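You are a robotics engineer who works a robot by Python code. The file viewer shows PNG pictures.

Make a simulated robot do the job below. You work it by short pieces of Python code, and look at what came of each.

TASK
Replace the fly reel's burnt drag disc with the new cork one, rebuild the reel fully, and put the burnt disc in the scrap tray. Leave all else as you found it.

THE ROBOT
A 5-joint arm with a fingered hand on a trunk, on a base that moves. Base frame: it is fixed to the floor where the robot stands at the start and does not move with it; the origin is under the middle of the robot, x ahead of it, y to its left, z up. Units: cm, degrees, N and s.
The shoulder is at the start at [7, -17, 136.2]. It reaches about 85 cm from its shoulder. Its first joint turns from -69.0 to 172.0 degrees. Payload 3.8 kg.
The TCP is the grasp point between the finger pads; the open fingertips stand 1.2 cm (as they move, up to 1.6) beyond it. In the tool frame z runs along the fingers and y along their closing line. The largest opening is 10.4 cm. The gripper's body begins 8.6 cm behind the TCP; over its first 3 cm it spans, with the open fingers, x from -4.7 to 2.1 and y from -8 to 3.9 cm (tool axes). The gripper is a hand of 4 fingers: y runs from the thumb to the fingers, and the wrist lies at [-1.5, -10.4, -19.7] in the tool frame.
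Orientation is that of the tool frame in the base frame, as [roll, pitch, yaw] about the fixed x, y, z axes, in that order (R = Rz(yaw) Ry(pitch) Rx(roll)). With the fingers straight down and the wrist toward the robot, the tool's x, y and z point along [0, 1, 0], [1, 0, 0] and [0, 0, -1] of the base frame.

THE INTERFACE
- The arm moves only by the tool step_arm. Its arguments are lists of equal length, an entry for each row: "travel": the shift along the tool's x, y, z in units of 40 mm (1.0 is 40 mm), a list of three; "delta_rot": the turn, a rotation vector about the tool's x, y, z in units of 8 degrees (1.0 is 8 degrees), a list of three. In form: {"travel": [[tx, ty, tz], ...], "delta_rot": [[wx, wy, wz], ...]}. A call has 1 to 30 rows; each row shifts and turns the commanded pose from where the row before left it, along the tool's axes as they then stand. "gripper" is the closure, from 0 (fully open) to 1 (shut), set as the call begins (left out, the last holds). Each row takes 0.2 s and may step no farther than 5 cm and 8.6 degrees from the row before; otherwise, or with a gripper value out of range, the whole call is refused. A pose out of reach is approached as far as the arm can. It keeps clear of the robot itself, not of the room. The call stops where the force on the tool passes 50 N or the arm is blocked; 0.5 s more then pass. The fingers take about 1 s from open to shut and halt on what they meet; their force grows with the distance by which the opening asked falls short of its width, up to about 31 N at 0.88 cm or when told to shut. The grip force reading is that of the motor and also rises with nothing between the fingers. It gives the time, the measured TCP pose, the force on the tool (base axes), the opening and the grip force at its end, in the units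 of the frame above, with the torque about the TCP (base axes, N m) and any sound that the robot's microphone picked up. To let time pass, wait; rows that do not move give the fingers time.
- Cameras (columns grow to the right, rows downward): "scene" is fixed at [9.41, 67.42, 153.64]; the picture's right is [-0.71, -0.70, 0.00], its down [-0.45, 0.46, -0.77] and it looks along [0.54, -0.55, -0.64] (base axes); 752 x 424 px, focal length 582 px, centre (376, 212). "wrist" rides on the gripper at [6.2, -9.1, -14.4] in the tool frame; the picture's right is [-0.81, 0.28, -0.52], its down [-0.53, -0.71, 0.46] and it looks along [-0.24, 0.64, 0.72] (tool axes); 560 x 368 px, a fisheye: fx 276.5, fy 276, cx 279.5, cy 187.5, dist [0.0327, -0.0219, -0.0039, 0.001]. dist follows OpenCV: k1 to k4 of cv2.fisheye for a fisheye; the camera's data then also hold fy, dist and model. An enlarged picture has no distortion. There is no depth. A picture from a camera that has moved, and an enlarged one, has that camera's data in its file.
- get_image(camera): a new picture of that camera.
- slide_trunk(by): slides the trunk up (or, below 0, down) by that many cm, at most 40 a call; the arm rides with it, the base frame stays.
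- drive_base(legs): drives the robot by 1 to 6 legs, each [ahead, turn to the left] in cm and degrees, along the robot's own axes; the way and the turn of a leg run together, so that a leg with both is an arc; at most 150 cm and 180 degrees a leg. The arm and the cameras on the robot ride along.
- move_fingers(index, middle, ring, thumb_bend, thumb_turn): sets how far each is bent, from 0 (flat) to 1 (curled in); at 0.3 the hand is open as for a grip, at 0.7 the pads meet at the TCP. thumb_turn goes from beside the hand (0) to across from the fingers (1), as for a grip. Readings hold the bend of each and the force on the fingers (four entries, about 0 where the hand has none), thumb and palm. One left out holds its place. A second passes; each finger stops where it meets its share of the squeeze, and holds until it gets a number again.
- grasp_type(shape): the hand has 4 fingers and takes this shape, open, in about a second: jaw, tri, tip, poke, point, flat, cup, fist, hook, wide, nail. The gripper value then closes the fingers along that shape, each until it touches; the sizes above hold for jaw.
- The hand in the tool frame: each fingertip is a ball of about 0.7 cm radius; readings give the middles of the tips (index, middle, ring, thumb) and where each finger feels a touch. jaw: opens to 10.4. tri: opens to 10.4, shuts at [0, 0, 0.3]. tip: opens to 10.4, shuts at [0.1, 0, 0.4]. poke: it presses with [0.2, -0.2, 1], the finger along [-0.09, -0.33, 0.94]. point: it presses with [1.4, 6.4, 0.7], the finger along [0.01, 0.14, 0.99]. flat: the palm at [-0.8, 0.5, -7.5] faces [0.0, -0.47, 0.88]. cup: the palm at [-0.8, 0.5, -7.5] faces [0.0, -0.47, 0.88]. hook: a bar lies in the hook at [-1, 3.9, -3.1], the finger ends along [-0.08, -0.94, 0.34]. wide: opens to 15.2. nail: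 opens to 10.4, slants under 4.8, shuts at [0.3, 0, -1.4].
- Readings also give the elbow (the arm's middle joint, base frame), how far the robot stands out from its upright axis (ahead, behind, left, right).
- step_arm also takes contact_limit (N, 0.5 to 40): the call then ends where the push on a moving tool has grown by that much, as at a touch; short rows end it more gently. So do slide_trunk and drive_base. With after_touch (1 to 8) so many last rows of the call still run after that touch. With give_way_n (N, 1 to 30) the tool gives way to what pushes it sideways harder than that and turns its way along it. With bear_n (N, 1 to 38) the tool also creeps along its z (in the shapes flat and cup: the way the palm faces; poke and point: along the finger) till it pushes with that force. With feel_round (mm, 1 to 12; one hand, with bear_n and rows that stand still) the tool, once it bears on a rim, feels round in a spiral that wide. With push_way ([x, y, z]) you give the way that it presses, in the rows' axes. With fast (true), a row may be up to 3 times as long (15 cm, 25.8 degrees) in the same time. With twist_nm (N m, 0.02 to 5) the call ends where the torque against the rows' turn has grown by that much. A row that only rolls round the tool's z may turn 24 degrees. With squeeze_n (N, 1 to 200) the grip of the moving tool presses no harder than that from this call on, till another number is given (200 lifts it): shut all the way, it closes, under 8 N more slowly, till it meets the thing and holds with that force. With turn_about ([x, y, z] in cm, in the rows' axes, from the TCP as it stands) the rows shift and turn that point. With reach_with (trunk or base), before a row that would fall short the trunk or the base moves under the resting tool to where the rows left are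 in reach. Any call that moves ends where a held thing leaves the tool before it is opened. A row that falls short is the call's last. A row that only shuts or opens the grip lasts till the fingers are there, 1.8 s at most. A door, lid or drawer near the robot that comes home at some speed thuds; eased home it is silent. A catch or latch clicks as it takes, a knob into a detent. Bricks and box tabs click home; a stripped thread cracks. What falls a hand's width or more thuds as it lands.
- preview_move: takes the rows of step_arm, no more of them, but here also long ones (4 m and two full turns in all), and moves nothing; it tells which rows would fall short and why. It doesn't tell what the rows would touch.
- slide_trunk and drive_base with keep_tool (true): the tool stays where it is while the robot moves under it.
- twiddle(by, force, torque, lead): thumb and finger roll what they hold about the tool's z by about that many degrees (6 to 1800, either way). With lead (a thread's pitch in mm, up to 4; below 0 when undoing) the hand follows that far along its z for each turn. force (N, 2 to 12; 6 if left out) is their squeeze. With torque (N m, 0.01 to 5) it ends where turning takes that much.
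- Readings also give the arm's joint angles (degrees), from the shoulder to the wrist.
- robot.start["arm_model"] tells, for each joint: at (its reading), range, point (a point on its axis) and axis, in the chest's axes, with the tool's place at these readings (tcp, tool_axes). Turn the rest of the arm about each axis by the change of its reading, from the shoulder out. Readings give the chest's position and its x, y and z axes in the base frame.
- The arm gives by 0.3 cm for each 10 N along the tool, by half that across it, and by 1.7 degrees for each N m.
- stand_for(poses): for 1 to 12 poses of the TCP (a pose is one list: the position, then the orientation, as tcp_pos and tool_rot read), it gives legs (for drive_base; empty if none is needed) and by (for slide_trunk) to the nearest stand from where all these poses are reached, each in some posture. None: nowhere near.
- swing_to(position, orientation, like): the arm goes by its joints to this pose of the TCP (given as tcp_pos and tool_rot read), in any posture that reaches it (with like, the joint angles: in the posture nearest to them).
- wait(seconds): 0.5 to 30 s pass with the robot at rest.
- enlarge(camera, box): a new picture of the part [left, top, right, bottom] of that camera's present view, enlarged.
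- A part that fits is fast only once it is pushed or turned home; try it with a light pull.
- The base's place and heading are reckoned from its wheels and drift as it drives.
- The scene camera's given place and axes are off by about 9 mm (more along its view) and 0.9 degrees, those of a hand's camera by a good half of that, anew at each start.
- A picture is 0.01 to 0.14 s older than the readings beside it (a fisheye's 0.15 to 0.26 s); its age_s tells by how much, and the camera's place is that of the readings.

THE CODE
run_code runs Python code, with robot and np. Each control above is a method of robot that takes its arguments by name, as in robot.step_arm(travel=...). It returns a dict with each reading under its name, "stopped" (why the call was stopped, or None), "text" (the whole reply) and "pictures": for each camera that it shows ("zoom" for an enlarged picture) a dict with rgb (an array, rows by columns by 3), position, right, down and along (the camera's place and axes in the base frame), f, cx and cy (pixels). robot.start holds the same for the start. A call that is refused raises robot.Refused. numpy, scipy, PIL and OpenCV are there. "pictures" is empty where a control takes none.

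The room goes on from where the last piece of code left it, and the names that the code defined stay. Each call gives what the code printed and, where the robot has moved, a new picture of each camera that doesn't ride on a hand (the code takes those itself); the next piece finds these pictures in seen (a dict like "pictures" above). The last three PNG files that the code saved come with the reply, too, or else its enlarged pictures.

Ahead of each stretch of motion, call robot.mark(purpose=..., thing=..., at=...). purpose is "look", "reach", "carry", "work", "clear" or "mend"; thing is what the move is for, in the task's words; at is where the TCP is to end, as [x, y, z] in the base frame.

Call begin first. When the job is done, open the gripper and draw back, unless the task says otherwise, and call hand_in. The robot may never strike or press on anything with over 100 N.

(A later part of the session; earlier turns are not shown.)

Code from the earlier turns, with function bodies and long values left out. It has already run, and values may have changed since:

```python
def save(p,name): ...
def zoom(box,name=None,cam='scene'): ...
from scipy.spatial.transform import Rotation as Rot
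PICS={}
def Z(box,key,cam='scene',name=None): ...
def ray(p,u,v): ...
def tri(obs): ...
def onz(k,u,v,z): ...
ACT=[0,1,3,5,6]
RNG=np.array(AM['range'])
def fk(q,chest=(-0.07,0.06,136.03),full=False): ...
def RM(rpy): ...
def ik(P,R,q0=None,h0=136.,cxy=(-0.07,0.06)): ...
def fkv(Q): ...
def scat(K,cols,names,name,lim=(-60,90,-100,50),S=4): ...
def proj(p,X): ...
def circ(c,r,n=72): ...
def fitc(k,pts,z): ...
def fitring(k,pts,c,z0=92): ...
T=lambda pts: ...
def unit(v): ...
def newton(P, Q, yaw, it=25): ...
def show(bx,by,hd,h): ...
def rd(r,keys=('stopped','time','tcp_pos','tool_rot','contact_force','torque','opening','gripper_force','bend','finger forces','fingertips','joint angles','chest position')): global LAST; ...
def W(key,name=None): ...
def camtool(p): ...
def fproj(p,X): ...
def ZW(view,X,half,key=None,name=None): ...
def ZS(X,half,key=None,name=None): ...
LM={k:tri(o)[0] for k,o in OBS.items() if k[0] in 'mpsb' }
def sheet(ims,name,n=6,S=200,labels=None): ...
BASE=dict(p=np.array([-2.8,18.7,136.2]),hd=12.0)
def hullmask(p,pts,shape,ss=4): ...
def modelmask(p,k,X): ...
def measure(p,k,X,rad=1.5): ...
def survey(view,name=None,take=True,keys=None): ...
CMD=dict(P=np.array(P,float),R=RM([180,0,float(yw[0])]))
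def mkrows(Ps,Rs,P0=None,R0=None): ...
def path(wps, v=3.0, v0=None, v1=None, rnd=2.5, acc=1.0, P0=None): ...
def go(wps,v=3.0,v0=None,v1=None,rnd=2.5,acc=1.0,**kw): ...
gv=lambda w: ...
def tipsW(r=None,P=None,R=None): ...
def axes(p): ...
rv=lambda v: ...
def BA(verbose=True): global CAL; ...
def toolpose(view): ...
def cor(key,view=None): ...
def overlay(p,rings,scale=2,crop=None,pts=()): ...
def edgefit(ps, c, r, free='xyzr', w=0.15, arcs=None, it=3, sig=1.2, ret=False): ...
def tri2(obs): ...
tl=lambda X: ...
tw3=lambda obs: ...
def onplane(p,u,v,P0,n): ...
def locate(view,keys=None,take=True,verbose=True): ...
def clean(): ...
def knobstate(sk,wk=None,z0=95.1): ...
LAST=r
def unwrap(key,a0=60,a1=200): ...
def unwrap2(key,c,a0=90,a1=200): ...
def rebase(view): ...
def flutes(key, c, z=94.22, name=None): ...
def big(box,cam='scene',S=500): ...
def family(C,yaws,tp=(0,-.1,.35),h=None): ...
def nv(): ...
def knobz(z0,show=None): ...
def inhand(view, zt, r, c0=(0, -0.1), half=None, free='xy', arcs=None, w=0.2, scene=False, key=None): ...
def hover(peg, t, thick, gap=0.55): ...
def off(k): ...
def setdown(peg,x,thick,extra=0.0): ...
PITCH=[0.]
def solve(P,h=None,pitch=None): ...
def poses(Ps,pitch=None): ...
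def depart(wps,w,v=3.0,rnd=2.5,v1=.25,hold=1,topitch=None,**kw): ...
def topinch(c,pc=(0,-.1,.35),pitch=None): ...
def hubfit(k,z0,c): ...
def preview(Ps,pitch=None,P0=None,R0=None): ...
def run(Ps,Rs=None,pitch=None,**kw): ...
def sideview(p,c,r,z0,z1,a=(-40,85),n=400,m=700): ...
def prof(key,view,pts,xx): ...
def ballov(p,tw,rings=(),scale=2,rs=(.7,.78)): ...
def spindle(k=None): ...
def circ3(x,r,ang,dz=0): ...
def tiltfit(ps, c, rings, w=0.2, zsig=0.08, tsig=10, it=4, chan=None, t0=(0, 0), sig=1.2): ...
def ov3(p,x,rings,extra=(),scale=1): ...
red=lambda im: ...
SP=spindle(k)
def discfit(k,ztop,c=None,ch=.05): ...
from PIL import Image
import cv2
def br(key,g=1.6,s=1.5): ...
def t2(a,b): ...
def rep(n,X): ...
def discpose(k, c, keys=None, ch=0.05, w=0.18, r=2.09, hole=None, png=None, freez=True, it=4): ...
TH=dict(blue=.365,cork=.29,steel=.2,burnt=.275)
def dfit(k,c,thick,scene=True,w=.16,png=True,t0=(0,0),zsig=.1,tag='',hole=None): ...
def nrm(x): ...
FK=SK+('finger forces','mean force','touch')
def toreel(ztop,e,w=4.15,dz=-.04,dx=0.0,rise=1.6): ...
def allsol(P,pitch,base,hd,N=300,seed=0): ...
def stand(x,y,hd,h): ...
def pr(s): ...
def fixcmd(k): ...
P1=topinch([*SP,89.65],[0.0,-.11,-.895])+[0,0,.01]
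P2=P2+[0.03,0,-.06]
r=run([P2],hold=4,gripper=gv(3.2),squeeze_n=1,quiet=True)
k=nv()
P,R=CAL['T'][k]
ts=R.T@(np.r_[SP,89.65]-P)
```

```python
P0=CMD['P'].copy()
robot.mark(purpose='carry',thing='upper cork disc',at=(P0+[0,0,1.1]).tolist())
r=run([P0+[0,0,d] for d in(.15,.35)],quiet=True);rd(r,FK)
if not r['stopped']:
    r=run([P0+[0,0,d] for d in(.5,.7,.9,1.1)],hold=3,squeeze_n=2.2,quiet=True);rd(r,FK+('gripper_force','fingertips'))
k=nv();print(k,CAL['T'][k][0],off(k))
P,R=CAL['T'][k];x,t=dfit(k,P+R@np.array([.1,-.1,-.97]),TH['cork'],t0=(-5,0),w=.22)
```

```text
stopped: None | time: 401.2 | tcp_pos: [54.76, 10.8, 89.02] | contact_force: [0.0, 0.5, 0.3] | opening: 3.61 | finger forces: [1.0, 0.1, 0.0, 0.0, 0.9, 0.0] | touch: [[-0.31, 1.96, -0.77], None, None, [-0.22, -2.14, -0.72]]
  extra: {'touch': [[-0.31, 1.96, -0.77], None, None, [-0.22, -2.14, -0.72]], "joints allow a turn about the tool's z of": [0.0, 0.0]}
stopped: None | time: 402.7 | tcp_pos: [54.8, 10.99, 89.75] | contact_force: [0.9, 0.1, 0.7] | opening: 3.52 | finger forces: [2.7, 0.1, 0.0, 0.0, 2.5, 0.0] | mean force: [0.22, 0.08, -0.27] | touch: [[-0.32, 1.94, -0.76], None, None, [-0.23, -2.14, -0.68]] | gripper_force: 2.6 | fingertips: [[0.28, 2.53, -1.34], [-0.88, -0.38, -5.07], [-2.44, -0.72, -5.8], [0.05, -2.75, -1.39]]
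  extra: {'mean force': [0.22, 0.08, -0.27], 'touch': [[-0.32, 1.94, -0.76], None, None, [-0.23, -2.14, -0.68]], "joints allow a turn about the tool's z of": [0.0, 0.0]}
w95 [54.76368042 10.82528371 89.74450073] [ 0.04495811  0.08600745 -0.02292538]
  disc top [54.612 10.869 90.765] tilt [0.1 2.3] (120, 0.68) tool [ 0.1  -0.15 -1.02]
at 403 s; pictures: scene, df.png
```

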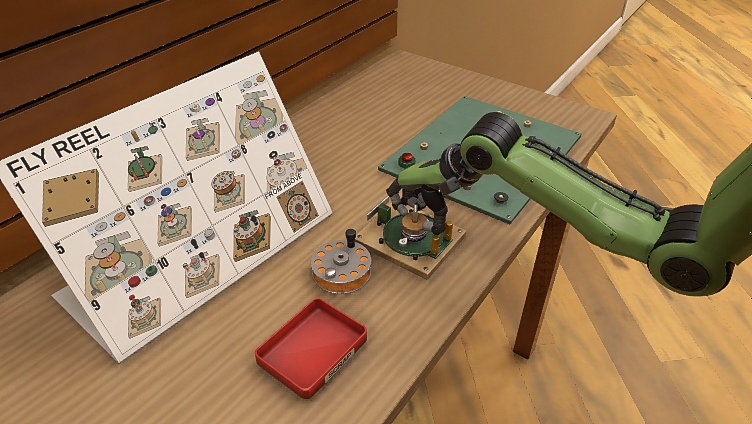

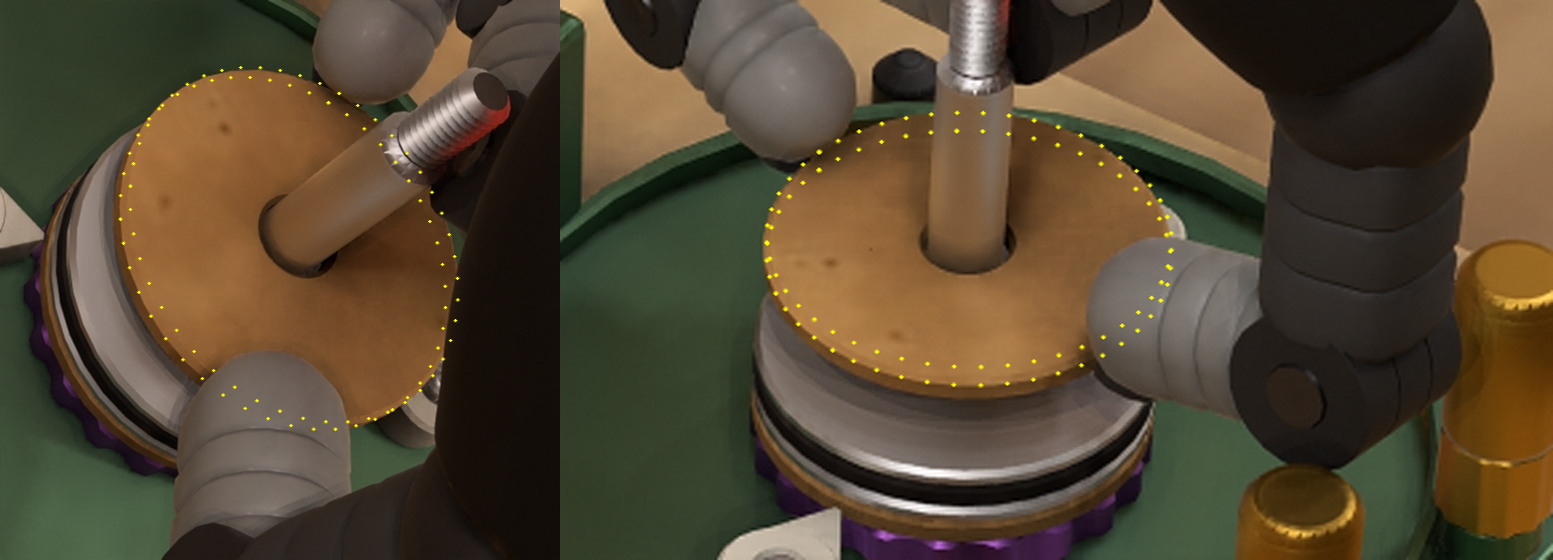

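```python
t=np.array([.08,-.14,-.97])
P0=CMD['P'].copy();H=hover('p4',t,TH['cork'],gap=.75);print(H)
up=P0+[.03,.03,0]
robot.mark(purpose='carry',thing='upper cork disc',at=H.tolist())
Ps=np.vstack([[np.r_[up[:2],P0[2]+d] for d in(.3,.8,1.4,2.0,2.6,3.3,4.1)]])
Ps=np.vstack([Ps,path([[*up[:2],96.3],[*H[:2],92.0],H],v=3.0,v0=.9,v1=.25,rnd=[1.4,3.],P0=Ps[-1],acc=.8)]);print(len(Ps))
r=run(Ps,hold=3,quiet=True);rd(r,FK)
k=nv();print(k,CAL['T'][k][0],off(k))
P,R=CAL['T'][k];x,t=dfit(k,P+R@t,TH['cork'],hole=.49,t0=(-4,4),w=.25);print(LM['p4'])
```

```text
[ 57.9260073  -13.1488758   87.97174833]
20
stopped: None | time: 407.4 | tcp_pos: [57.84, -13.19, 88.09] | contact_force: [0.1, -0.4, -0.1] | opening: 3.48 | finger forces: [2.6, 0.1, 0.1, 0.0, 2.5, 0.0] | mean force: [0.21, 0.46, -0.1] | touch: [[-0.25, 2.01, -0.93], None, None, [-0.17, -2.16, -0.71]]
  extra: {'mean force': [0.21, 0.46, -0.1], 'touch': [[-0.25, 2.01, -0.93], None, None, [-0.17, -2.16, -0.71]], "joints allow a turn about the tool's z of": [0.0, 0.0]}
w96 [ 57.85447609 -13.20010065  88.00818816] [ 0.07153121  0.05122485 -0.03643983]
  disc top [ 57.807 -13.194  88.724] tilt [-1.3 -1.5] (254, 0.36) tool [ 0.01 -0.04 -0.72]
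[ 57.83998545 -13.03618614  87.90478548]
at 407 s; pictures: scene, df.png
```

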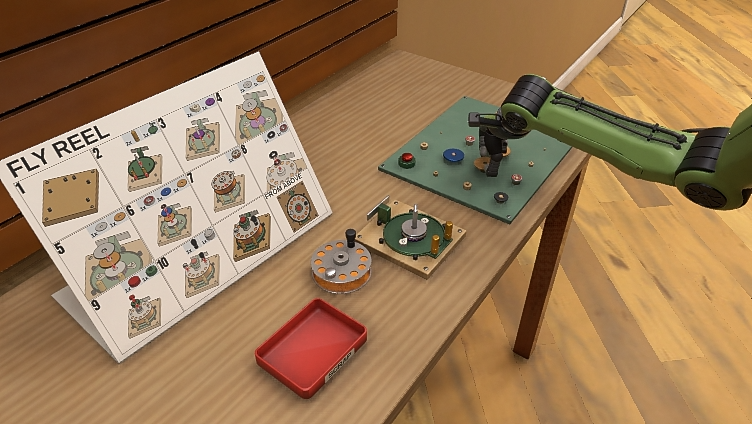

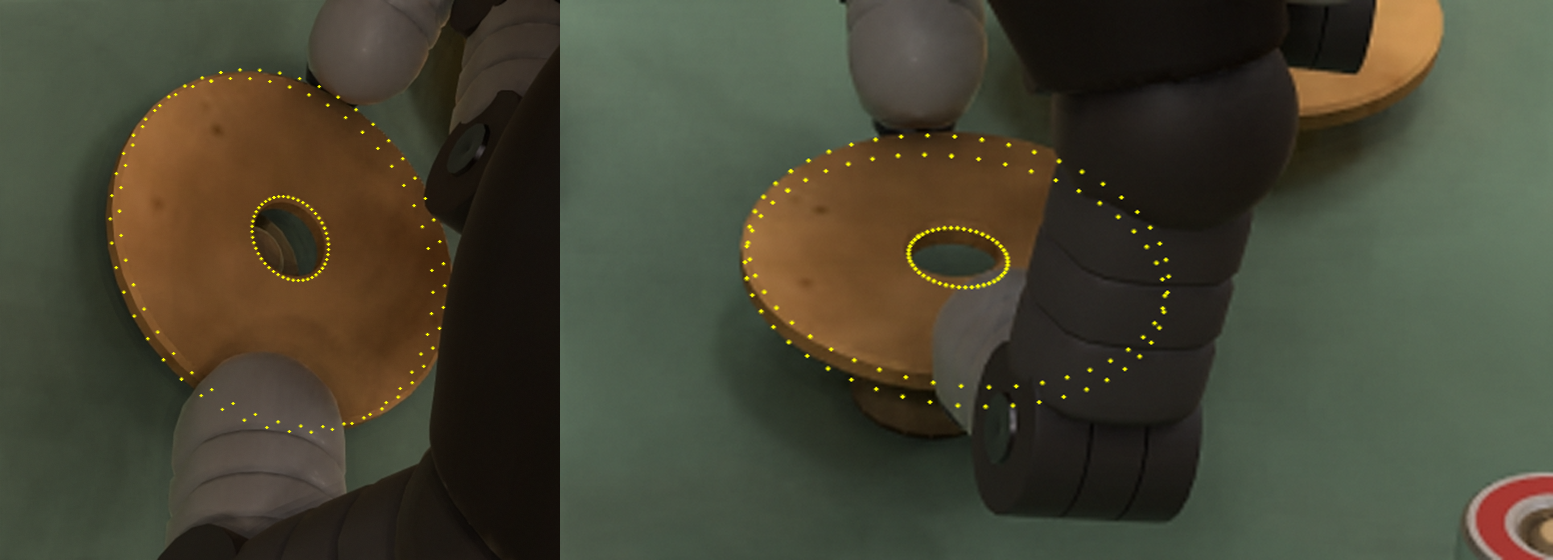

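```python
from scipy.optimize import minimize
def dfit2(k,c,thick,hole=True,scene=True,png=True,zsig=.08,tag='',below=0.,tl=14,seed=0,ret=False):
    # score = colour step across the model's outline, capped; many starts
    key=k+'_d'+tag;ps=[]
    if key in PICS or ZW(k,c,3.0,key): ps.append(cor(key,k))
    if scene:
        if 's'+key not in PICS: ZS(c,2.9,'s'+key)
        ps.append(cor('s'+key))
    c=np.array(c,float);items=[]
    for p in ps:
        im=cv2.GaussianBlur(np.log(p['rgb'].astype(np.float32)+12),(0,0),1.2);b=np.arctan2(*(p['position']-c)[1::-1])
        A=[];Rr=[];D=[]
        def add(r,dz,a0,a1,st):
            a=b+np.radians(np.arange(a0,a1,st));A.append(a);Rr.append(np.full(len(a),r));D.append(np.full(len(a),dz))
        add(2.075,-.025,95,265,3);add(2.075,-thick-below+.025,-85,85,3)
        if hole: add(.485,-.01,-80,80,6);add(.485,-thick+.02,135,225,8)
        else: add(.485,-.01,-80,80,6)
        items.append((p,im,*map(np.concatenate,(A,Rr,D))))
    def score(x,d=.035):
        s=0
        for p,im,A,Rr,D in items:
            v=[]
            for sg in(-1,1):
                uv=proj(p,circ3(x,Rr+sg*d,A,D) if False else x[:3]+np.c_[(Rr+sg*d)*np.cos(A),(Rr+sg*d)*np.sin(A),D]@rv([x[3],x[4],0]).T).astype(np.float32)
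                v.append(cv2.remap(im,uv[None,:,0],uv[None,:,1],cv2.INTER_LINEAR,borderMode=cv2.BORDER_REPLICATE)[0])
            g=np.linalg.norm(v[0]-v[1],axis=1);s+=np.mean(np.tanh(g/.45))
        return s/len(items)-.004*((x[2]-c[2])/zsig)**2
    rng=np.random.default_rng(seed);sc=np.array([.1,.1,.06,5,5]);X0=np.r_[c,0,0]+rng.uniform(-1,1,(1200,5))*[.2,.2,zsig*1.3,tl,tl]
    S=np.array([score(x,.09) for x in X0]);res=[]
    for x in X0[np.argsort(-S)[:8]]:
        for d in(.07,.035):
            o=minimize(lambda y:-score(y*sc,d),x/sc,method='Nelder-Mead',options=dict(xatol=.02,fatol=1e-4,initial_simplex=x/sc+np.vstack([np.zeros(5),np.eye(5)*.5])));x=o.x*sc
        res.append((o.fun,x))
    res.sort(key=lambda a:a[0]);x=res[0][1];P,R=CAL['T'][k];t=R.T@(x[:3]-P);n=R.T@nrm(x)
    print('  disc top',x[:3].round(3),'tilt',x[3:].round(1),'score',[round(-a[0],2) for a in res[:4]],'tool',t.round(2),'n_tool',n.round(2))
    if png:
        o=[]
        for p,im,A,Rr,D in items:
            i=p['rgb'].copy();s=560/i.shape[0];i=cv2.resize(i,None,fx=s,fy=s,interpolation=cv2.INTER_CUBIC)
            for u,v in proj(p,x[:3]+np.c_[Rr*np.cos(A),Rr*np.sin(A),D]@rv([x[3],x[4],0]).T)[::2]: cv2.circle(i,(int((u+.5)*s*8-4),int((v+.5)*s*8-4)),8,(255,255,0),-1,16,3)
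            o.append(i)
        Image.fromarray(np.hstack(o)).save('df.png')
    return x,t
import time;t0=time.time()
x,t=dfit2(k,P+R@np.array([.08,-.14,-.95]),TH['cork']);print(time.time()-t0)
```

```text
disc top [ 57.774 -13.052  88.92 ] tilt [-2.2  2.3] score [np.float64(0.68), np.float64(0.68), np.float64(0.68), np.float64(0.68)] tool [ 0.1  -0.16 -0.91] n_tool [ 0.11  0.   -0.99]
3.884617567062378
at 407 s; pictures: df.png
```

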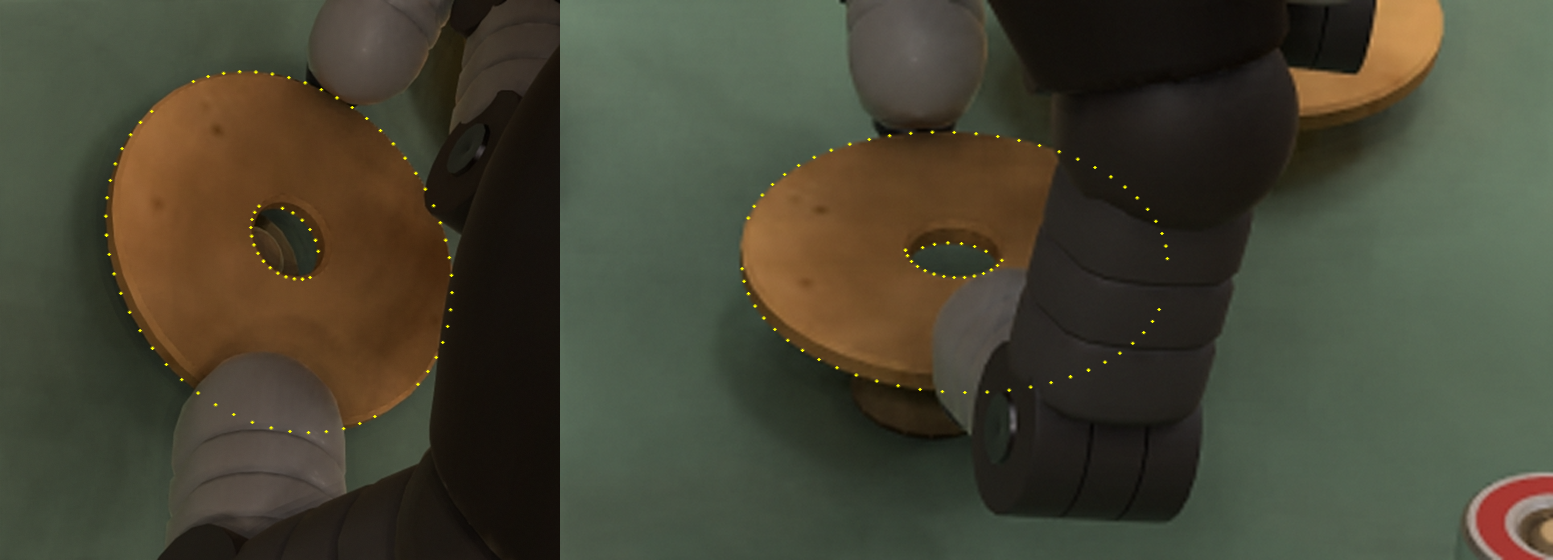

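```python
def place(peg,x,thick,thing,leave=.02):
    xm=x[:3]-nrm(x)*thick*.6;d=np.r_[LM[peg][:2]-xm[:2],0]
    P1=CMD['P']+d;h=x[2]-thick-LM[peg][2]-leave
    robot.mark(purpose='carry',thing=thing,at=(P1-[0,0,h]).tolist())
    r=run([P1-[0,0,h*f] for f in(.12,.45,.78,1.)],hold=3,quiet=True);rd(r,FK);return r
r=place('p4',x,TH['cork'],'upper cork disc')
k=nv();print(k,CAL['T'][k][0],off(k))
P,R=CAL['T'][k];x,t=dfit2(k,P+R@t,TH['cork'],hole=False);print(LM['p4'])
```

```text
stopped: None | time: 408.9 | tcp_pos: [58.06, -13.14, 87.33] | contact_force: [0.5, -0.2, 0.2] | opening: 3.48 | finger forces: [2.6, 0.0, 0.0, 0.0, 2.6, 0.0] | mean force: [0.19, -0.05, -0.03] | touch: [[-0.35, 1.98, -0.9], None, None, [-0.21, -2.15, -0.67]]
  extra: {'mean force': [0.19, -0.05, -0.03], 'touch': [[-0.35, 1.98, -0.9], None, None, [-0.21, -2.15, -0.67]], "joints allow a turn about the tool's z of": [0.0, 0.0]}
w97 [ 57.9196447  -13.12068928  87.31336557] [ 0.07986706 -0.00563314 -0.04730974]
  disc top [ 57.84  -12.99   88.217] tilt [-1.4  1.6] score [np.float64(0.69), np.float64(0.69), np.float64(0.69), np.float64(0.69)] tool [ 0.09 -0.15 -0.9 ] n_tool [ 0.09  0.   -1.  ]
[ 57.83998545 -13.03618614  87.90478548]
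at 409 s; pictures: scene, df.png
```

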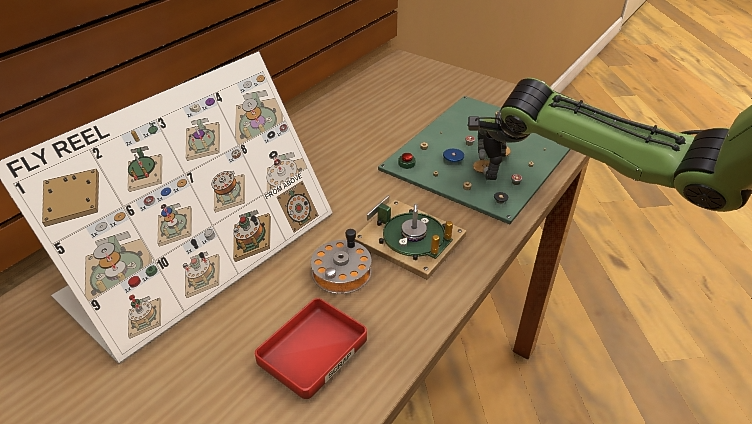

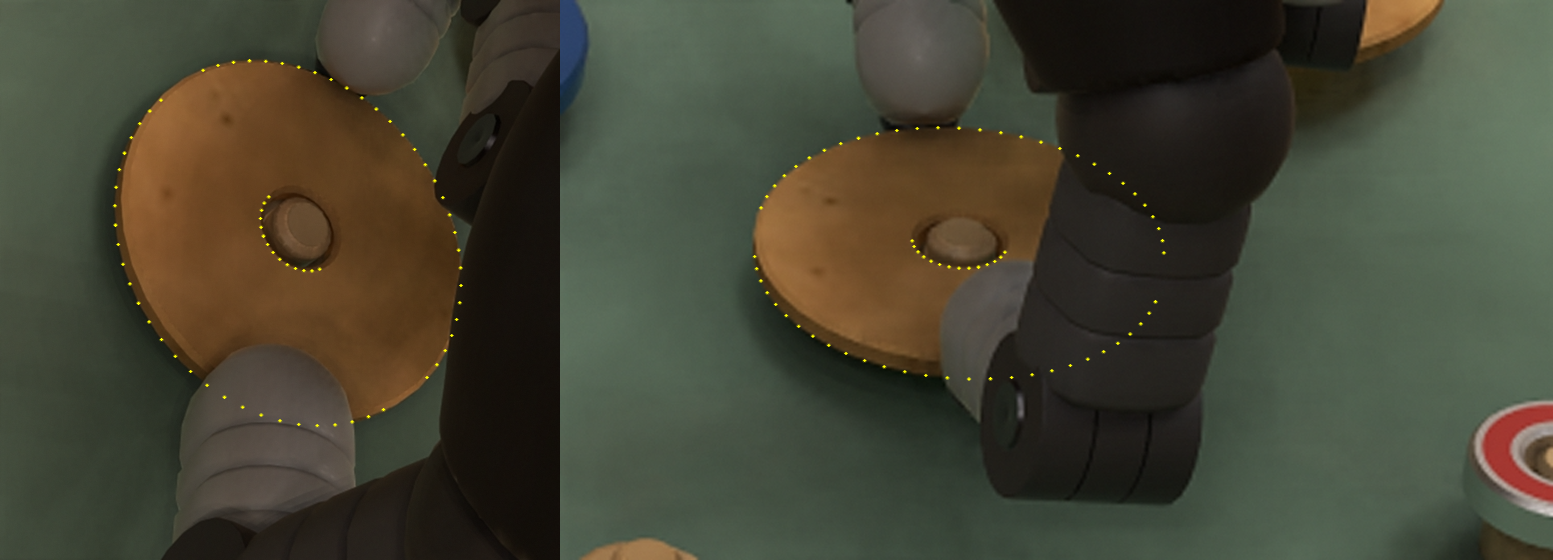

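```python
def release(thing,w=4.15):
    P0=CMD['P'].copy();robot.mark(purpose='clear',thing=thing,at=(P0+[0,0,2.8]).tolist())
    return run([P0,P0,P0+[0,0,.25],P0+[0,0,.9]],gripper=gv(w),quiet=True)
def flyreel(Pt,thing,w=3.85):
    P0=CMD['P'].copy();robot.mark(purpose='reach',thing=thing,at=Pt.tolist())
    wps=[P0+[0,0,1.9],[Pt[0]+.3*(P0[0]-Pt[0]),Pt[1]+.45*(P0[1]-Pt[1]),92.8],[Pt[0],Pt[1]-.12,92.8],[Pt[0],Pt[1]-.06,Pt[2]+1.0],Pt]
    Ps=path(wps,v=3.0,v0=1.0,v1=.12,rnd=[1.5,4,1.3,.5],acc=.5)
    r=run(Ps,hold=3,gripper=gv(w),quiet=True);rd(r,FK);return r
OFFR=np.array([.04,.02,-.045])
release('upper cork disc',4.2)
Pt=np.array([54.78,10.885,88.40])+OFFR
r=flyreel(Pt,'steel drag disc',3.88)
k=nv();print(k,CAL['T'][k][0],off(k))
print('cork ref');_=dfit2('w93',[*SP,89.62],.29,below=.955,hole=False,tl=2,scene=False,png=False) if 'w93_d' in PICS else None
_=dfit2('w89',[*SP,89.62],.29,below=.955,hole=False,tl=2,png=False)
_=dfit2('w84',[*SP,89.62],.29,below=.955,hole=False,tl=2,png=False)
x,t=dfit2(k,[*SP,89.33],.2,below=.755,hole=False,tl=2)
```

```text
stopped: None | time: 414.2 | tcp_pos: [54.82, 10.8, 88.41] | contact_force: [0.0, -0.4, -0.4] | opening: 3.92 | finger forces: [0.2, 0.1, 0.0, 0.1, 0.1, 0.0] | mean force: [-0.05, 0.27, -0.21]
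  extra: {'mean force': [-0.05, 0.27, -0.21], "joints allow a turn about the tool's z of": [0.0, 0.0]}
w98 [54.75756303 10.86214138 88.40902654] [ 0.06243697  0.04285862 -0.05402654]
cork ref
  disc top [54.636 10.928 89.684] tilt [-0.2 -0.3] score [np.float64(0.75), np.float64(0.75), np.float64(0.75), np.float64(0.75)] tool [ 0.02 -0.12 -0.93] n_tool [ 0.08 -0.   -1.  ]
  disc top [54.64  10.902 89.618] tilt [-0.1  0.5] score [np.float64(0.79), np.float64(0.79), np.float64(0.79), np.float64(0.79)] tool [ 0.2  -0.12 -0.94] n_tool [ 0.02  0.01 -1.  ]
  disc top [54.665 10.927 89.345] tilt [-0.   0.2] score [np.float64(0.8), np.float64(0.8), np.float64(0.8), np.float64(0.8)] tool [ 0.12 -0.1  -0.93] n_tool [ 0.06 -0.   -1.  ]
at 414 s; pictures: scene, df.png
```

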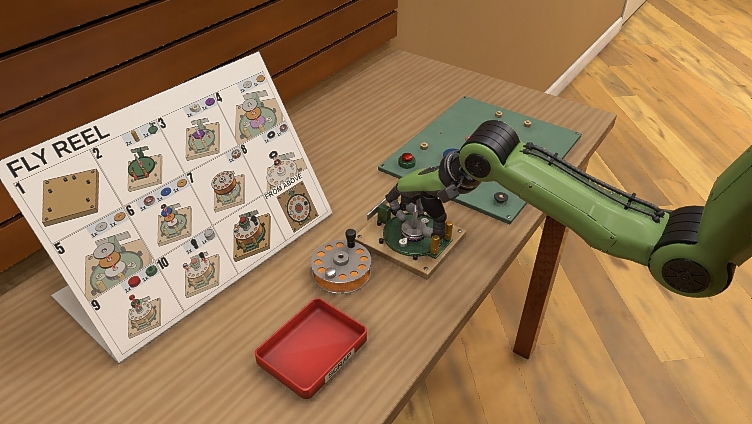

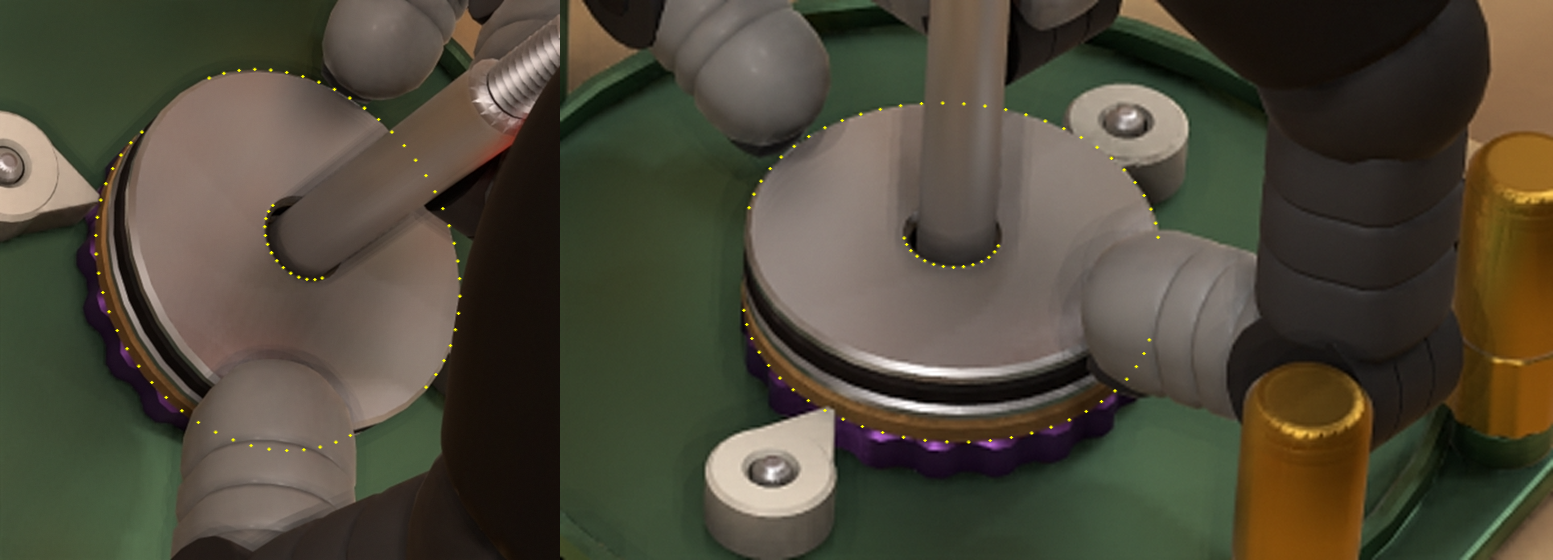

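```python
P2=CMD['P']+[0,.04,-.025]
robot.mark(purpose='reach',thing='steel drag disc',at=P2.tolist())
r=run([P2],hold=4,gripper=gv(3.2),squeeze_n=1,quiet=True);rd(r,FK+('gripper_force','fingertips'))
k=nv();print(k,CAL['T'][k][0],off(k))
ZW(k,[54.67,10.86,89.3],3.2,'a1','a1.png')
ZS([54.67,10.86,89.3],2.8,'a2','a2.png')
```

```text
stopped: None | time: 416.3 | tcp_pos: [54.7, 10.99, 88.43] | contact_force: [-0.6, -2.1, 2.0] | opening: 3.66 | finger forces: [0.3, 0.0, 0.1, 0.0, 0.0, 0.0] | mean force: [0.02, -0.62, 0.8] | gripper_force: 0.6 | fingertips: [[0.05, 2.56, -1.24], [-0.98, -0.37, -4.92], [-2.51, -0.74, -5.7], [0.12, -2.71, -1.46]]
  extra: {'mean force': [0.02, -0.62, 0.8], "joints allow a turn about the tool's z of": [0.0, 0.0]}
w99 [54.73908344 10.89710754 88.45015217] [ 0.08091656  0.04789246 -0.12015217]
at 416 s; pictures: scene, a1.png, a2.png
```

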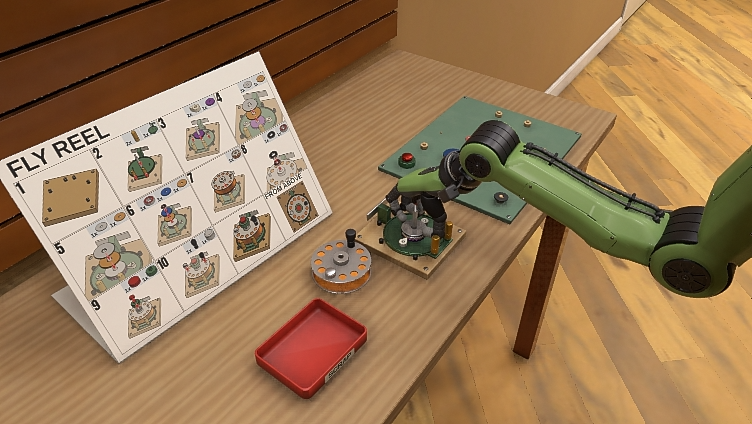

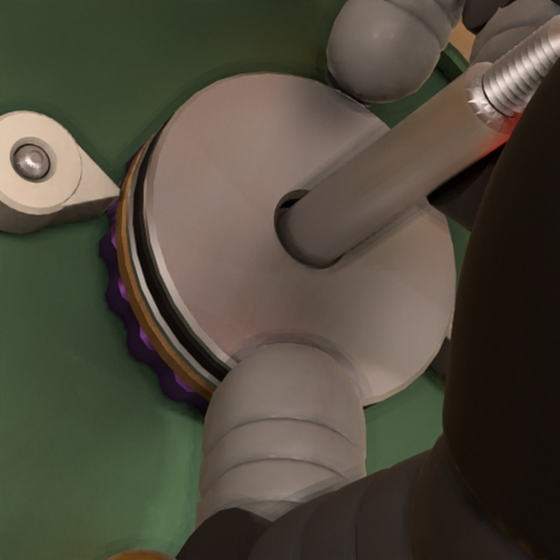

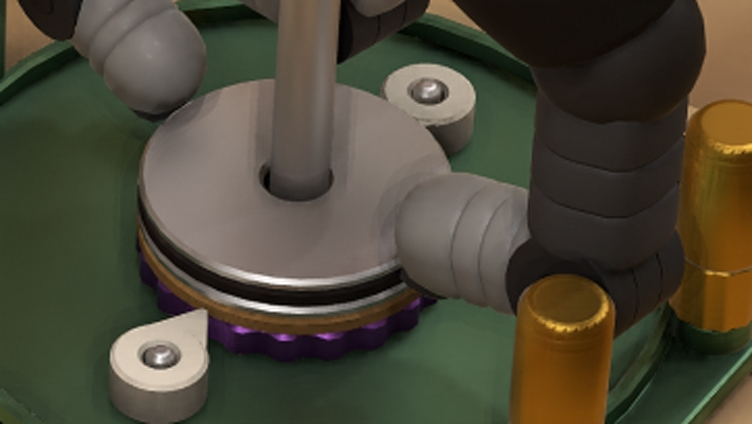

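```python
def smp(n=1):
    global LAST
    for j in range(n):
        r=robot.wait(seconds=0.5);LAST=r
        print(r['time'],r['tcp_pos'],'op',r['opening'],'gf',r['gripper_force'],'F',r['contact_force'],r.get('mean force'),'ff',r['finger forces'],'\n     tips',r['fingertips'][0],r['fingertips'][3],'touch',r.get('touch'))
    return r
r=smp()
k=nv();print(k,CAL['T'][k][0],off(k))
ZW(k,[54.67,10.86,89.3],3.2,'a1','a1.png')
ZS([54.67,10.86,89.3],2.8,'a2','a2.png')
```

```text
416.8 [54.7, 11.02, 88.41] op 3.65 gf 0.9 F [0.9, -2.1, 2.0] [-0.1, -1.58, 1.31] ff [0.3, 0.3, 0.0, 0.1, 0.1, 0.0] 
     tips [0.05, 2.56, -1.24] [0.12, -2.71, -1.46] touch [None, [-0.23, 0.04, -3.22], None, None]
w100 [54.74491819 10.94505889 88.42046118] [ 7.50818105e-02 -5.88894184e-05 -9.04611807e-02]
at 417 s; pictures: scene, a1.png, a2.png
```

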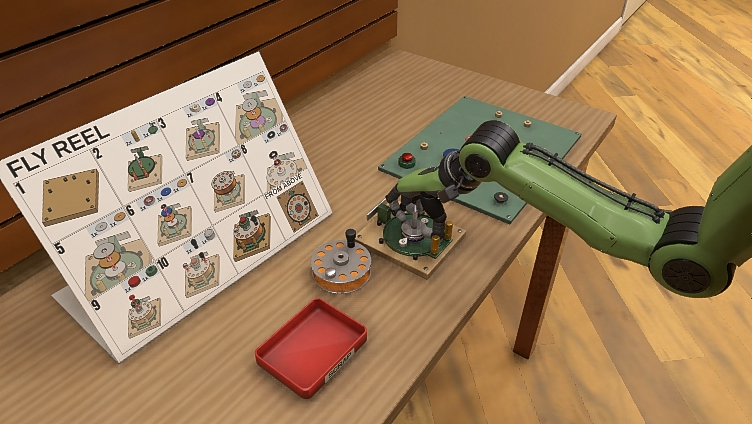

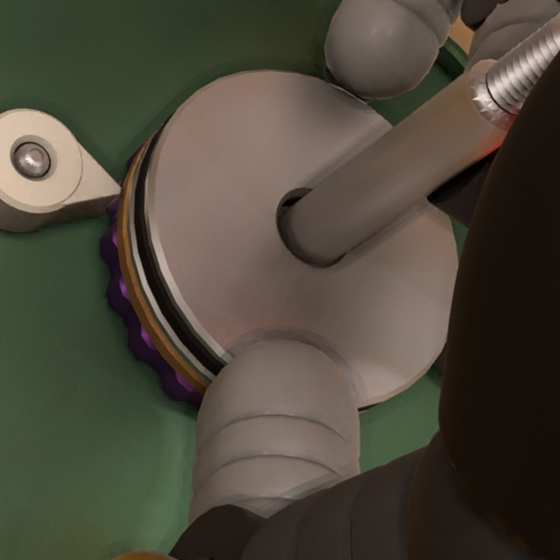

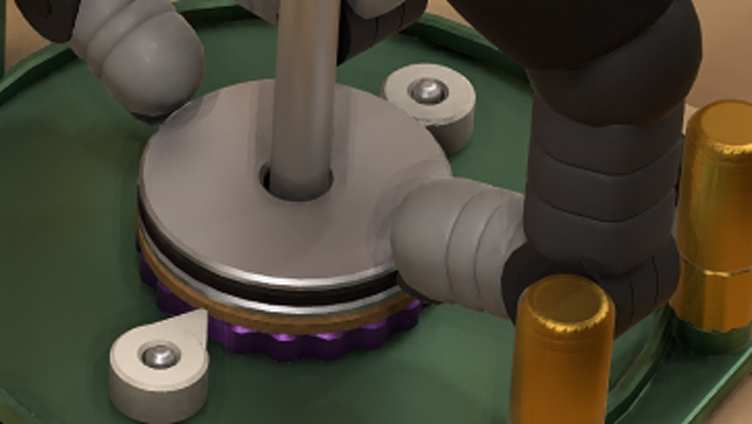

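```python
ZS([59.5,11,91.0],3.5,'a2','a2.png')
ZW(k,[59.5,11,90.8],2.8,'tk_w');Image.fromarray(br('tk_w',1.8,1.5)).save('b3.png')
print(r['text'])
```

```text
time: 416.8
tcp_pos: [54.7, 11.02, 88.41]
tool_rot: [-179.9, -3.7, 89.8]
contact_force: [0.9, -2.1, 2.0]
mean force: [-0.1, -1.58, 1.31]
torque: [0.04, -0.04, 0.0]
opening: 3.65
gripper_force: 0.9
shape: nail
bend: [0.66, 0.94, 0.96, 0.45, 1.0]
finger forces: [0.3, 0.3, 0.0, 0.1, 0.1, 0.0]
fingertips: [[0.05, 2.56, -1.24], [-0.98, -0.37, -4.92], [-2.51, -0.74, -5.7], [0.12, -2.71, -1.46]]
touch: [-, [-0.23, 0.04, -3.22], -, -]
joint angles: [9.8, 5.1, 0.0, 95.6, 0.0, -68.7, 14.3]
elbow: [16.8, 2.77, 103.36]
trunk travel left (down, up): [-81.4, 12.6]
robot x, y, heading: [-2.85, 18.72, 11.9]
stands out: [61.1, 27.2, 30.9, 30.9]
chest position: [-2.71, 18.68, 136.17]
chest axes: [[0.978, 0.2086, 0.0002], [-0.2086, 0.978, 0.0004], [-0.0001, -0.0004, 1.0]]
at 417 s; pictures: a2.png, b3.png
```

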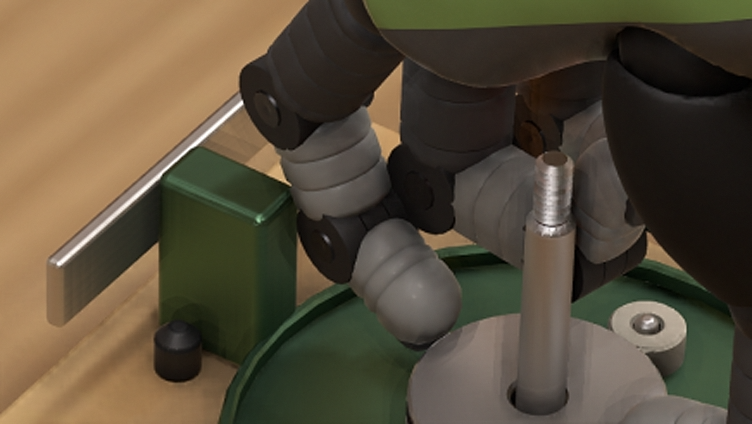

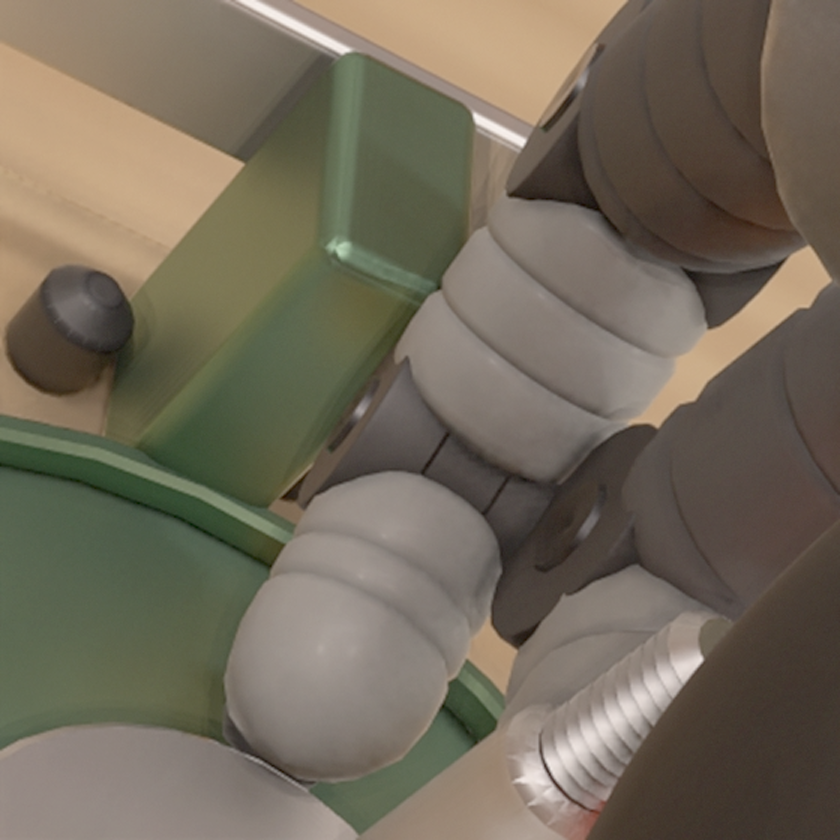

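```python
P2=CMD['P']+[0.0,-.085,0.0]
robot.mark(purpose='mend',thing='steel drag disc',at=P2.tolist())
r=run([P2],hold=2,quiet=True);rd(r,FK+('gripper_force','fingertips','torque'))
r=run([P2],hold=3,gripper=gv(3.15),squeeze_n=1,quiet=True);rd(r,FK+('gripper_force','fingertips','torque'))
k=nv();print(k,CAL['T'][k][0],off(k))
ZW(k,[54.67,10.86,89.3],3.2,'a1','a1.png')
ZS([54.67,10.86,89.3],2.8,'a2','a2.png')
```

```text
stopped: None | time: 417.6 | tcp_pos: [54.73, 10.98, 88.39] | contact_force: [-0.2, 0.3, 0.3] | opening: 3.62 | finger forces: [0.0, 0.0, 0.0, 0.1, 0.1, 0.1] | mean force: [-0.54, 0.28, 2.19] | gripper_force: 0.6 | fingertips: [[0.05, 2.56, -1.24], [-0.98, -0.37, -4.92], [-2.51, -0.74, -5.7], [0.17, -2.73, -1.55]] | torque: [-0.04, -0.01, 0.02]
  extra: {'mean force': [-0.54, 0.28, 2.19], "joints allow a turn about the tool's z of": [0.0, 0.0]}
stopped: None | time: 418.7 | tcp_pos: [54.73, 10.95, 88.41] | contact_force: [-0.1, 0.5, 1.2] | opening: 3.62 | finger forces: [0.2, 0.0, 0.0, 0.1, 0.1, 0.1] | mean force: [-0.12, -0.24, 1.05] | gripper_force: 0.5 | fingertips: [[0.05, 2.56, -1.24], [-0.97, -0.37, -4.76], [-2.49, -0.64, -5.56], [0.17, -2.73, -1.55]] | torque: [-0.01, 0.0, -0.01]
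  extra: {'mean force': [-0.12, -0.24, 1.05], "joints allow a turn about the tool's z of": [0.0, 0.0]}
w101 [54.76756036 10.89006417 88.41139684] [ 0.05243964 -0.03006417 -0.08139684]
at 419 s; pictures: scene, a1.png, a2.png
```

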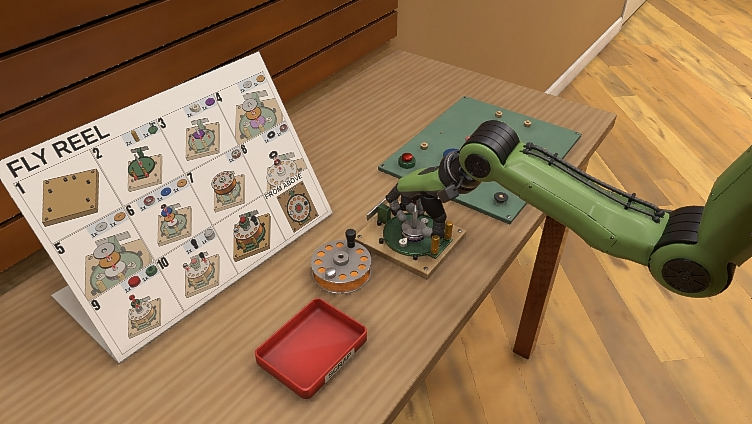

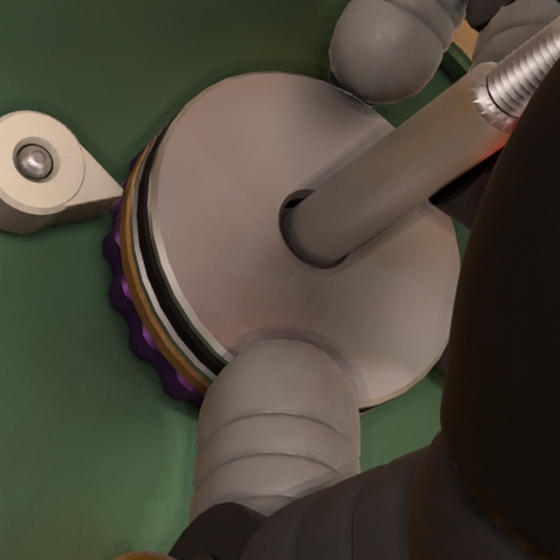

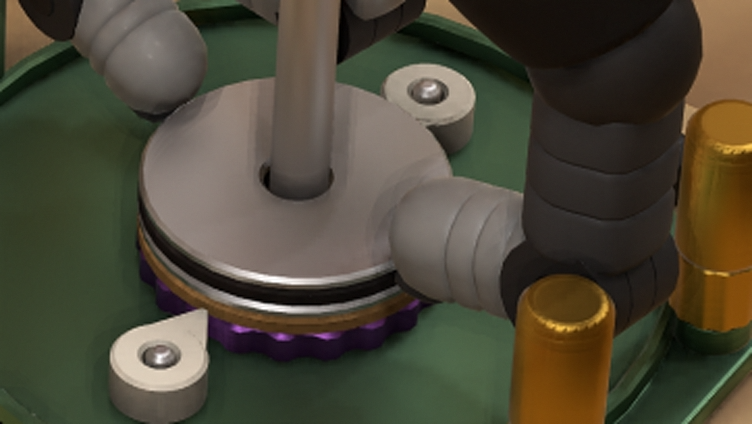

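```python
P2=CMD['P']+[0.0,0,0.085]
r=run([P2],hold=4,quiet=True);rd(r,FK+('gripper_force','fingertips','torque'))
k=nv();print(k,CAL['T'][k][0],off(k))
ZW(k,[54.67,10.86,89.3],3.2,'a1','a1.png')
ZS([54.67,10.86,89.3],2.8,'a2','a2.png')
```

```text
stopped: None | time: 419.8 | tcp_pos: [54.78, 10.93, 88.39] | contact_force: [-0.9, -0.5, 0.4] | opening: 3.61 | finger forces: [0.1, 0.0, 0.0, 0.0, 0.0, 0.0] | mean force: [0.03, -0.12, 0.75] | gripper_force: 0.9 | fingertips: [[0.06, 2.53, -1.32], [-0.84, -0.38, -4.95], [-2.49, -0.71, -5.75], [0.17, -2.73, -1.55]] | torque: [-0.01, -0.02, 0.03]
  extra: {'mean force': [0.03, -0.12, 0.75], "joints allow a turn about the tool's z of": [0.0, 0.0]}
w102 [54.76293042 10.8628566  88.42792594] [ 0.05706958 -0.0028566  -0.01292594]
at 420 s; pictures: scene, a1.png, a2.png
```

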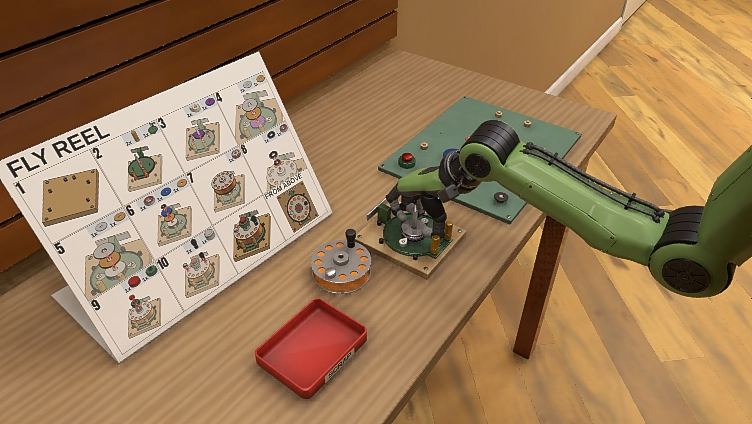

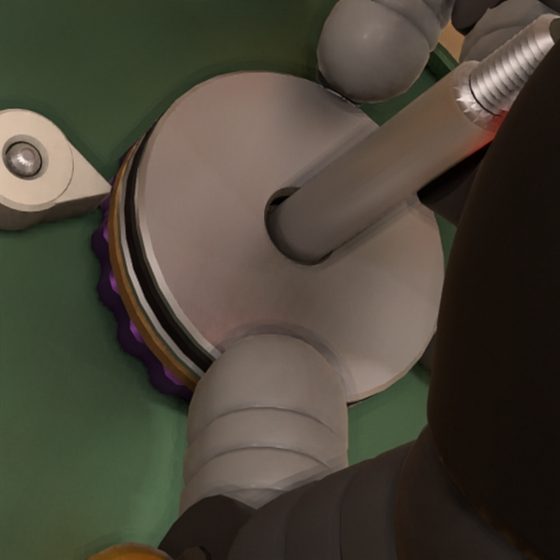

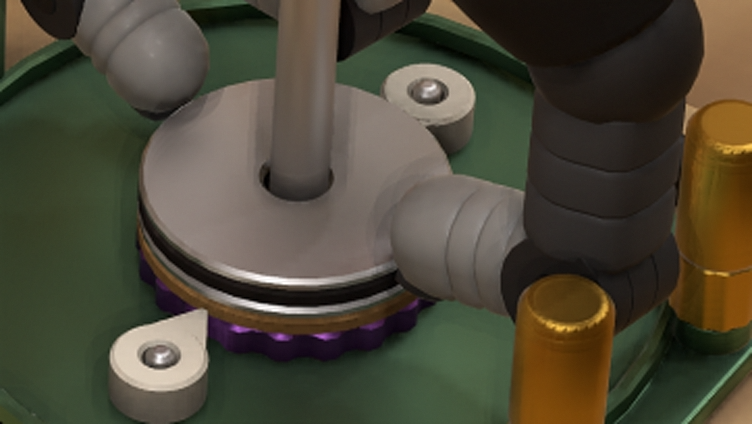

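```python
RL=[0.0]
def solve(P,h=None,pitch=None):
    pitch=PITCH[0] if pitch is None else pitch
    Rz=Rot.from_euler('z',BASE['hd'],degrees=True).as_matrix();c=BASE['p'].copy()
    if h is not None: c[2]=h
    PP=(np.atleast_2d(np.array(P,float))-c)@Rz;n=len(PP);pit=np.radians(np.broadcast_to(pitch,(n,)));ro=np.radians(RL[0])
    dn=np.c_[np.sin(pit),np.cos(pit)*np.sin(ro),np.cos(pit)*np.cos(ro)];Q=np.tile([15,15,85,-70,10.],(n,1))
    def res(Q):
        p,R,_=fkv(Q);d=np.einsum('nij,nj->ni',R,dn);return np.c_[p-PP,30*d[:,:2]],R
    for _ in range(16):
        r,R=res(Q);J=np.stack([(res(Q+np.eye(5)[j]*.01)[0]-r)/.01 for j in range(5)],2)
        d=-np.linalg.solve(J.transpose(0,2,1)@J+1e-4*np.eye(5),J.transpose(0,2,1)@r[:,:,None])[:,:,0]
        Q=Q+d*np.minimum(1,20/np.abs(d).max(1).clip(1e-9))[:,None]
    r,R=res(Q)
    return Q,np.degrees(np.arctan2(R[:,1,0],R[:,0,0]))+BASE['hd'],np.linalg.norm(r,axis=1)
def poses(Ps,pitch=None):
    pitch=PITCH[0] if pitch is None else pitch
    Q,yw,e=solve(Ps,pitch=pitch);mg=np.minimum(Q-RNG[ACT,0],RNG[ACT,1]-Q).min()
    assert e.max()<.05 and mg>.5,(e.max(),mg)
    return [RM([180+RL[0],p,y]) for p,y in zip(np.broadcast_to(pitch,(len(yw),)),yw)]
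print(Rot.from_matrix(CAL['T'][k][1]).as_euler('xyz',degrees=True).round(2))
Pold=CMD['P'].copy();Rold=CMD['R'].copy();pc=np.array([0,-.1,-.75])
RL[0]=1.6;Rn=poses([Pold])[0];print(Rn.T@[0,0,-1],Rn[:,1],solve([Pold])[1])
P2=Pold+Rold@pc-Rn@pc+[0,0,.012];print(Pold,P2)
robot.mark(purpose='mend',thing='steel drag disc',at=P2.tolist())
r=run([Pold,Pold,P2],[Rold,Rold,Rn],hold=3,gripper=gv(3.95),quiet=True);rd(r,FK+('tool_rot','torque'))
k=nv();print(k,CAL['T'][k][0],off(k),Rot.from_matrix(CAL['T'][k][1]).as_euler('xyz',degrees=True).round(2))
P,R=CAL['T'][k]
def nails(k,ztop):
    P,R=CAL['T'][k];zi=(P+R@[-.28,2.0,-.78])[2];zt=(P+R@[-.2,-2.15,-.69])[2]
    print('  bite index %.3f thumb %.3f'%(ztop-zi,ztop-zt),'spindle in tool',(R.T@(np.r_[SP,ztop]-P)).round(2));return ztop-zi,ztop-zt
for kk,z in(('w85',89.65),('w94',89.65),('w91',89.65),('w78',89.65),('w98',89.345),('w102',89.345),(k,89.345)): print(kk,end='');nails(kk,z)
```

```text
[-179.9    -3.46   89.72]
[-0.05930637  0.02787249  0.99785063] [ 0.99951608 -0.01381043 -0.02787249] [89.11347318]
[54.82  10.86  88.415] [54.79954707 10.85926757 88.42450465]
stopped: None | time: 421.2 | tcp_pos: [54.64, 10.86, 88.5] | contact_force: [-0.3, -0.3, 0.1] | opening: 3.85 | finger forces: [0.1, 0.0, 0.0, 0.1, 0.1, 0.0] | mean force: [-0.25, 0.0, 0.19] | tool_rot: [-178.5, -3.5, 89.1] | torque: [-0.02, 0.0, 0.03]
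  extra: {'mean force': [-0.25, 0.0, 0.19], "joints allow a turn about the tool's z of": [0.0, 0.0]}
w103 [54.73056211 10.8519278  88.49594758] [ 0.06898496  0.00733977 -0.07144293] [-178.45   -3.53   89.08]
w85  bite index 0.185 thumb 0.261 spindle in tool [ 0.15 -0.09 -0.95]
w94  bite index 0.215 thumb 0.299 spindle in tool [ 0.05 -0.11 -0.97]
w91  bite index 0.131 thumb 0.218 spindle in tool [-0.01 -0.07 -0.9 ]
w78  bite index 0.062 thumb 0.135 spindle in tool [ 0.02 -0.06 -0.83]
w98  bite index 0.183 thumb 0.250 spindle in tool [ 0.05 -0.09 -0.93]
w102  bite index 0.159 thumb 0.237 spindle in tool [ 0.05 -0.1  -0.92]
w103  bite index 0.142 thumb 0.115 spindle in tool [ 0.06 -0.09 -0.85]
at 421 s; pictures: scene, 2037_zoom.png, 2038_zoom.png, 2039_zoom.png
```

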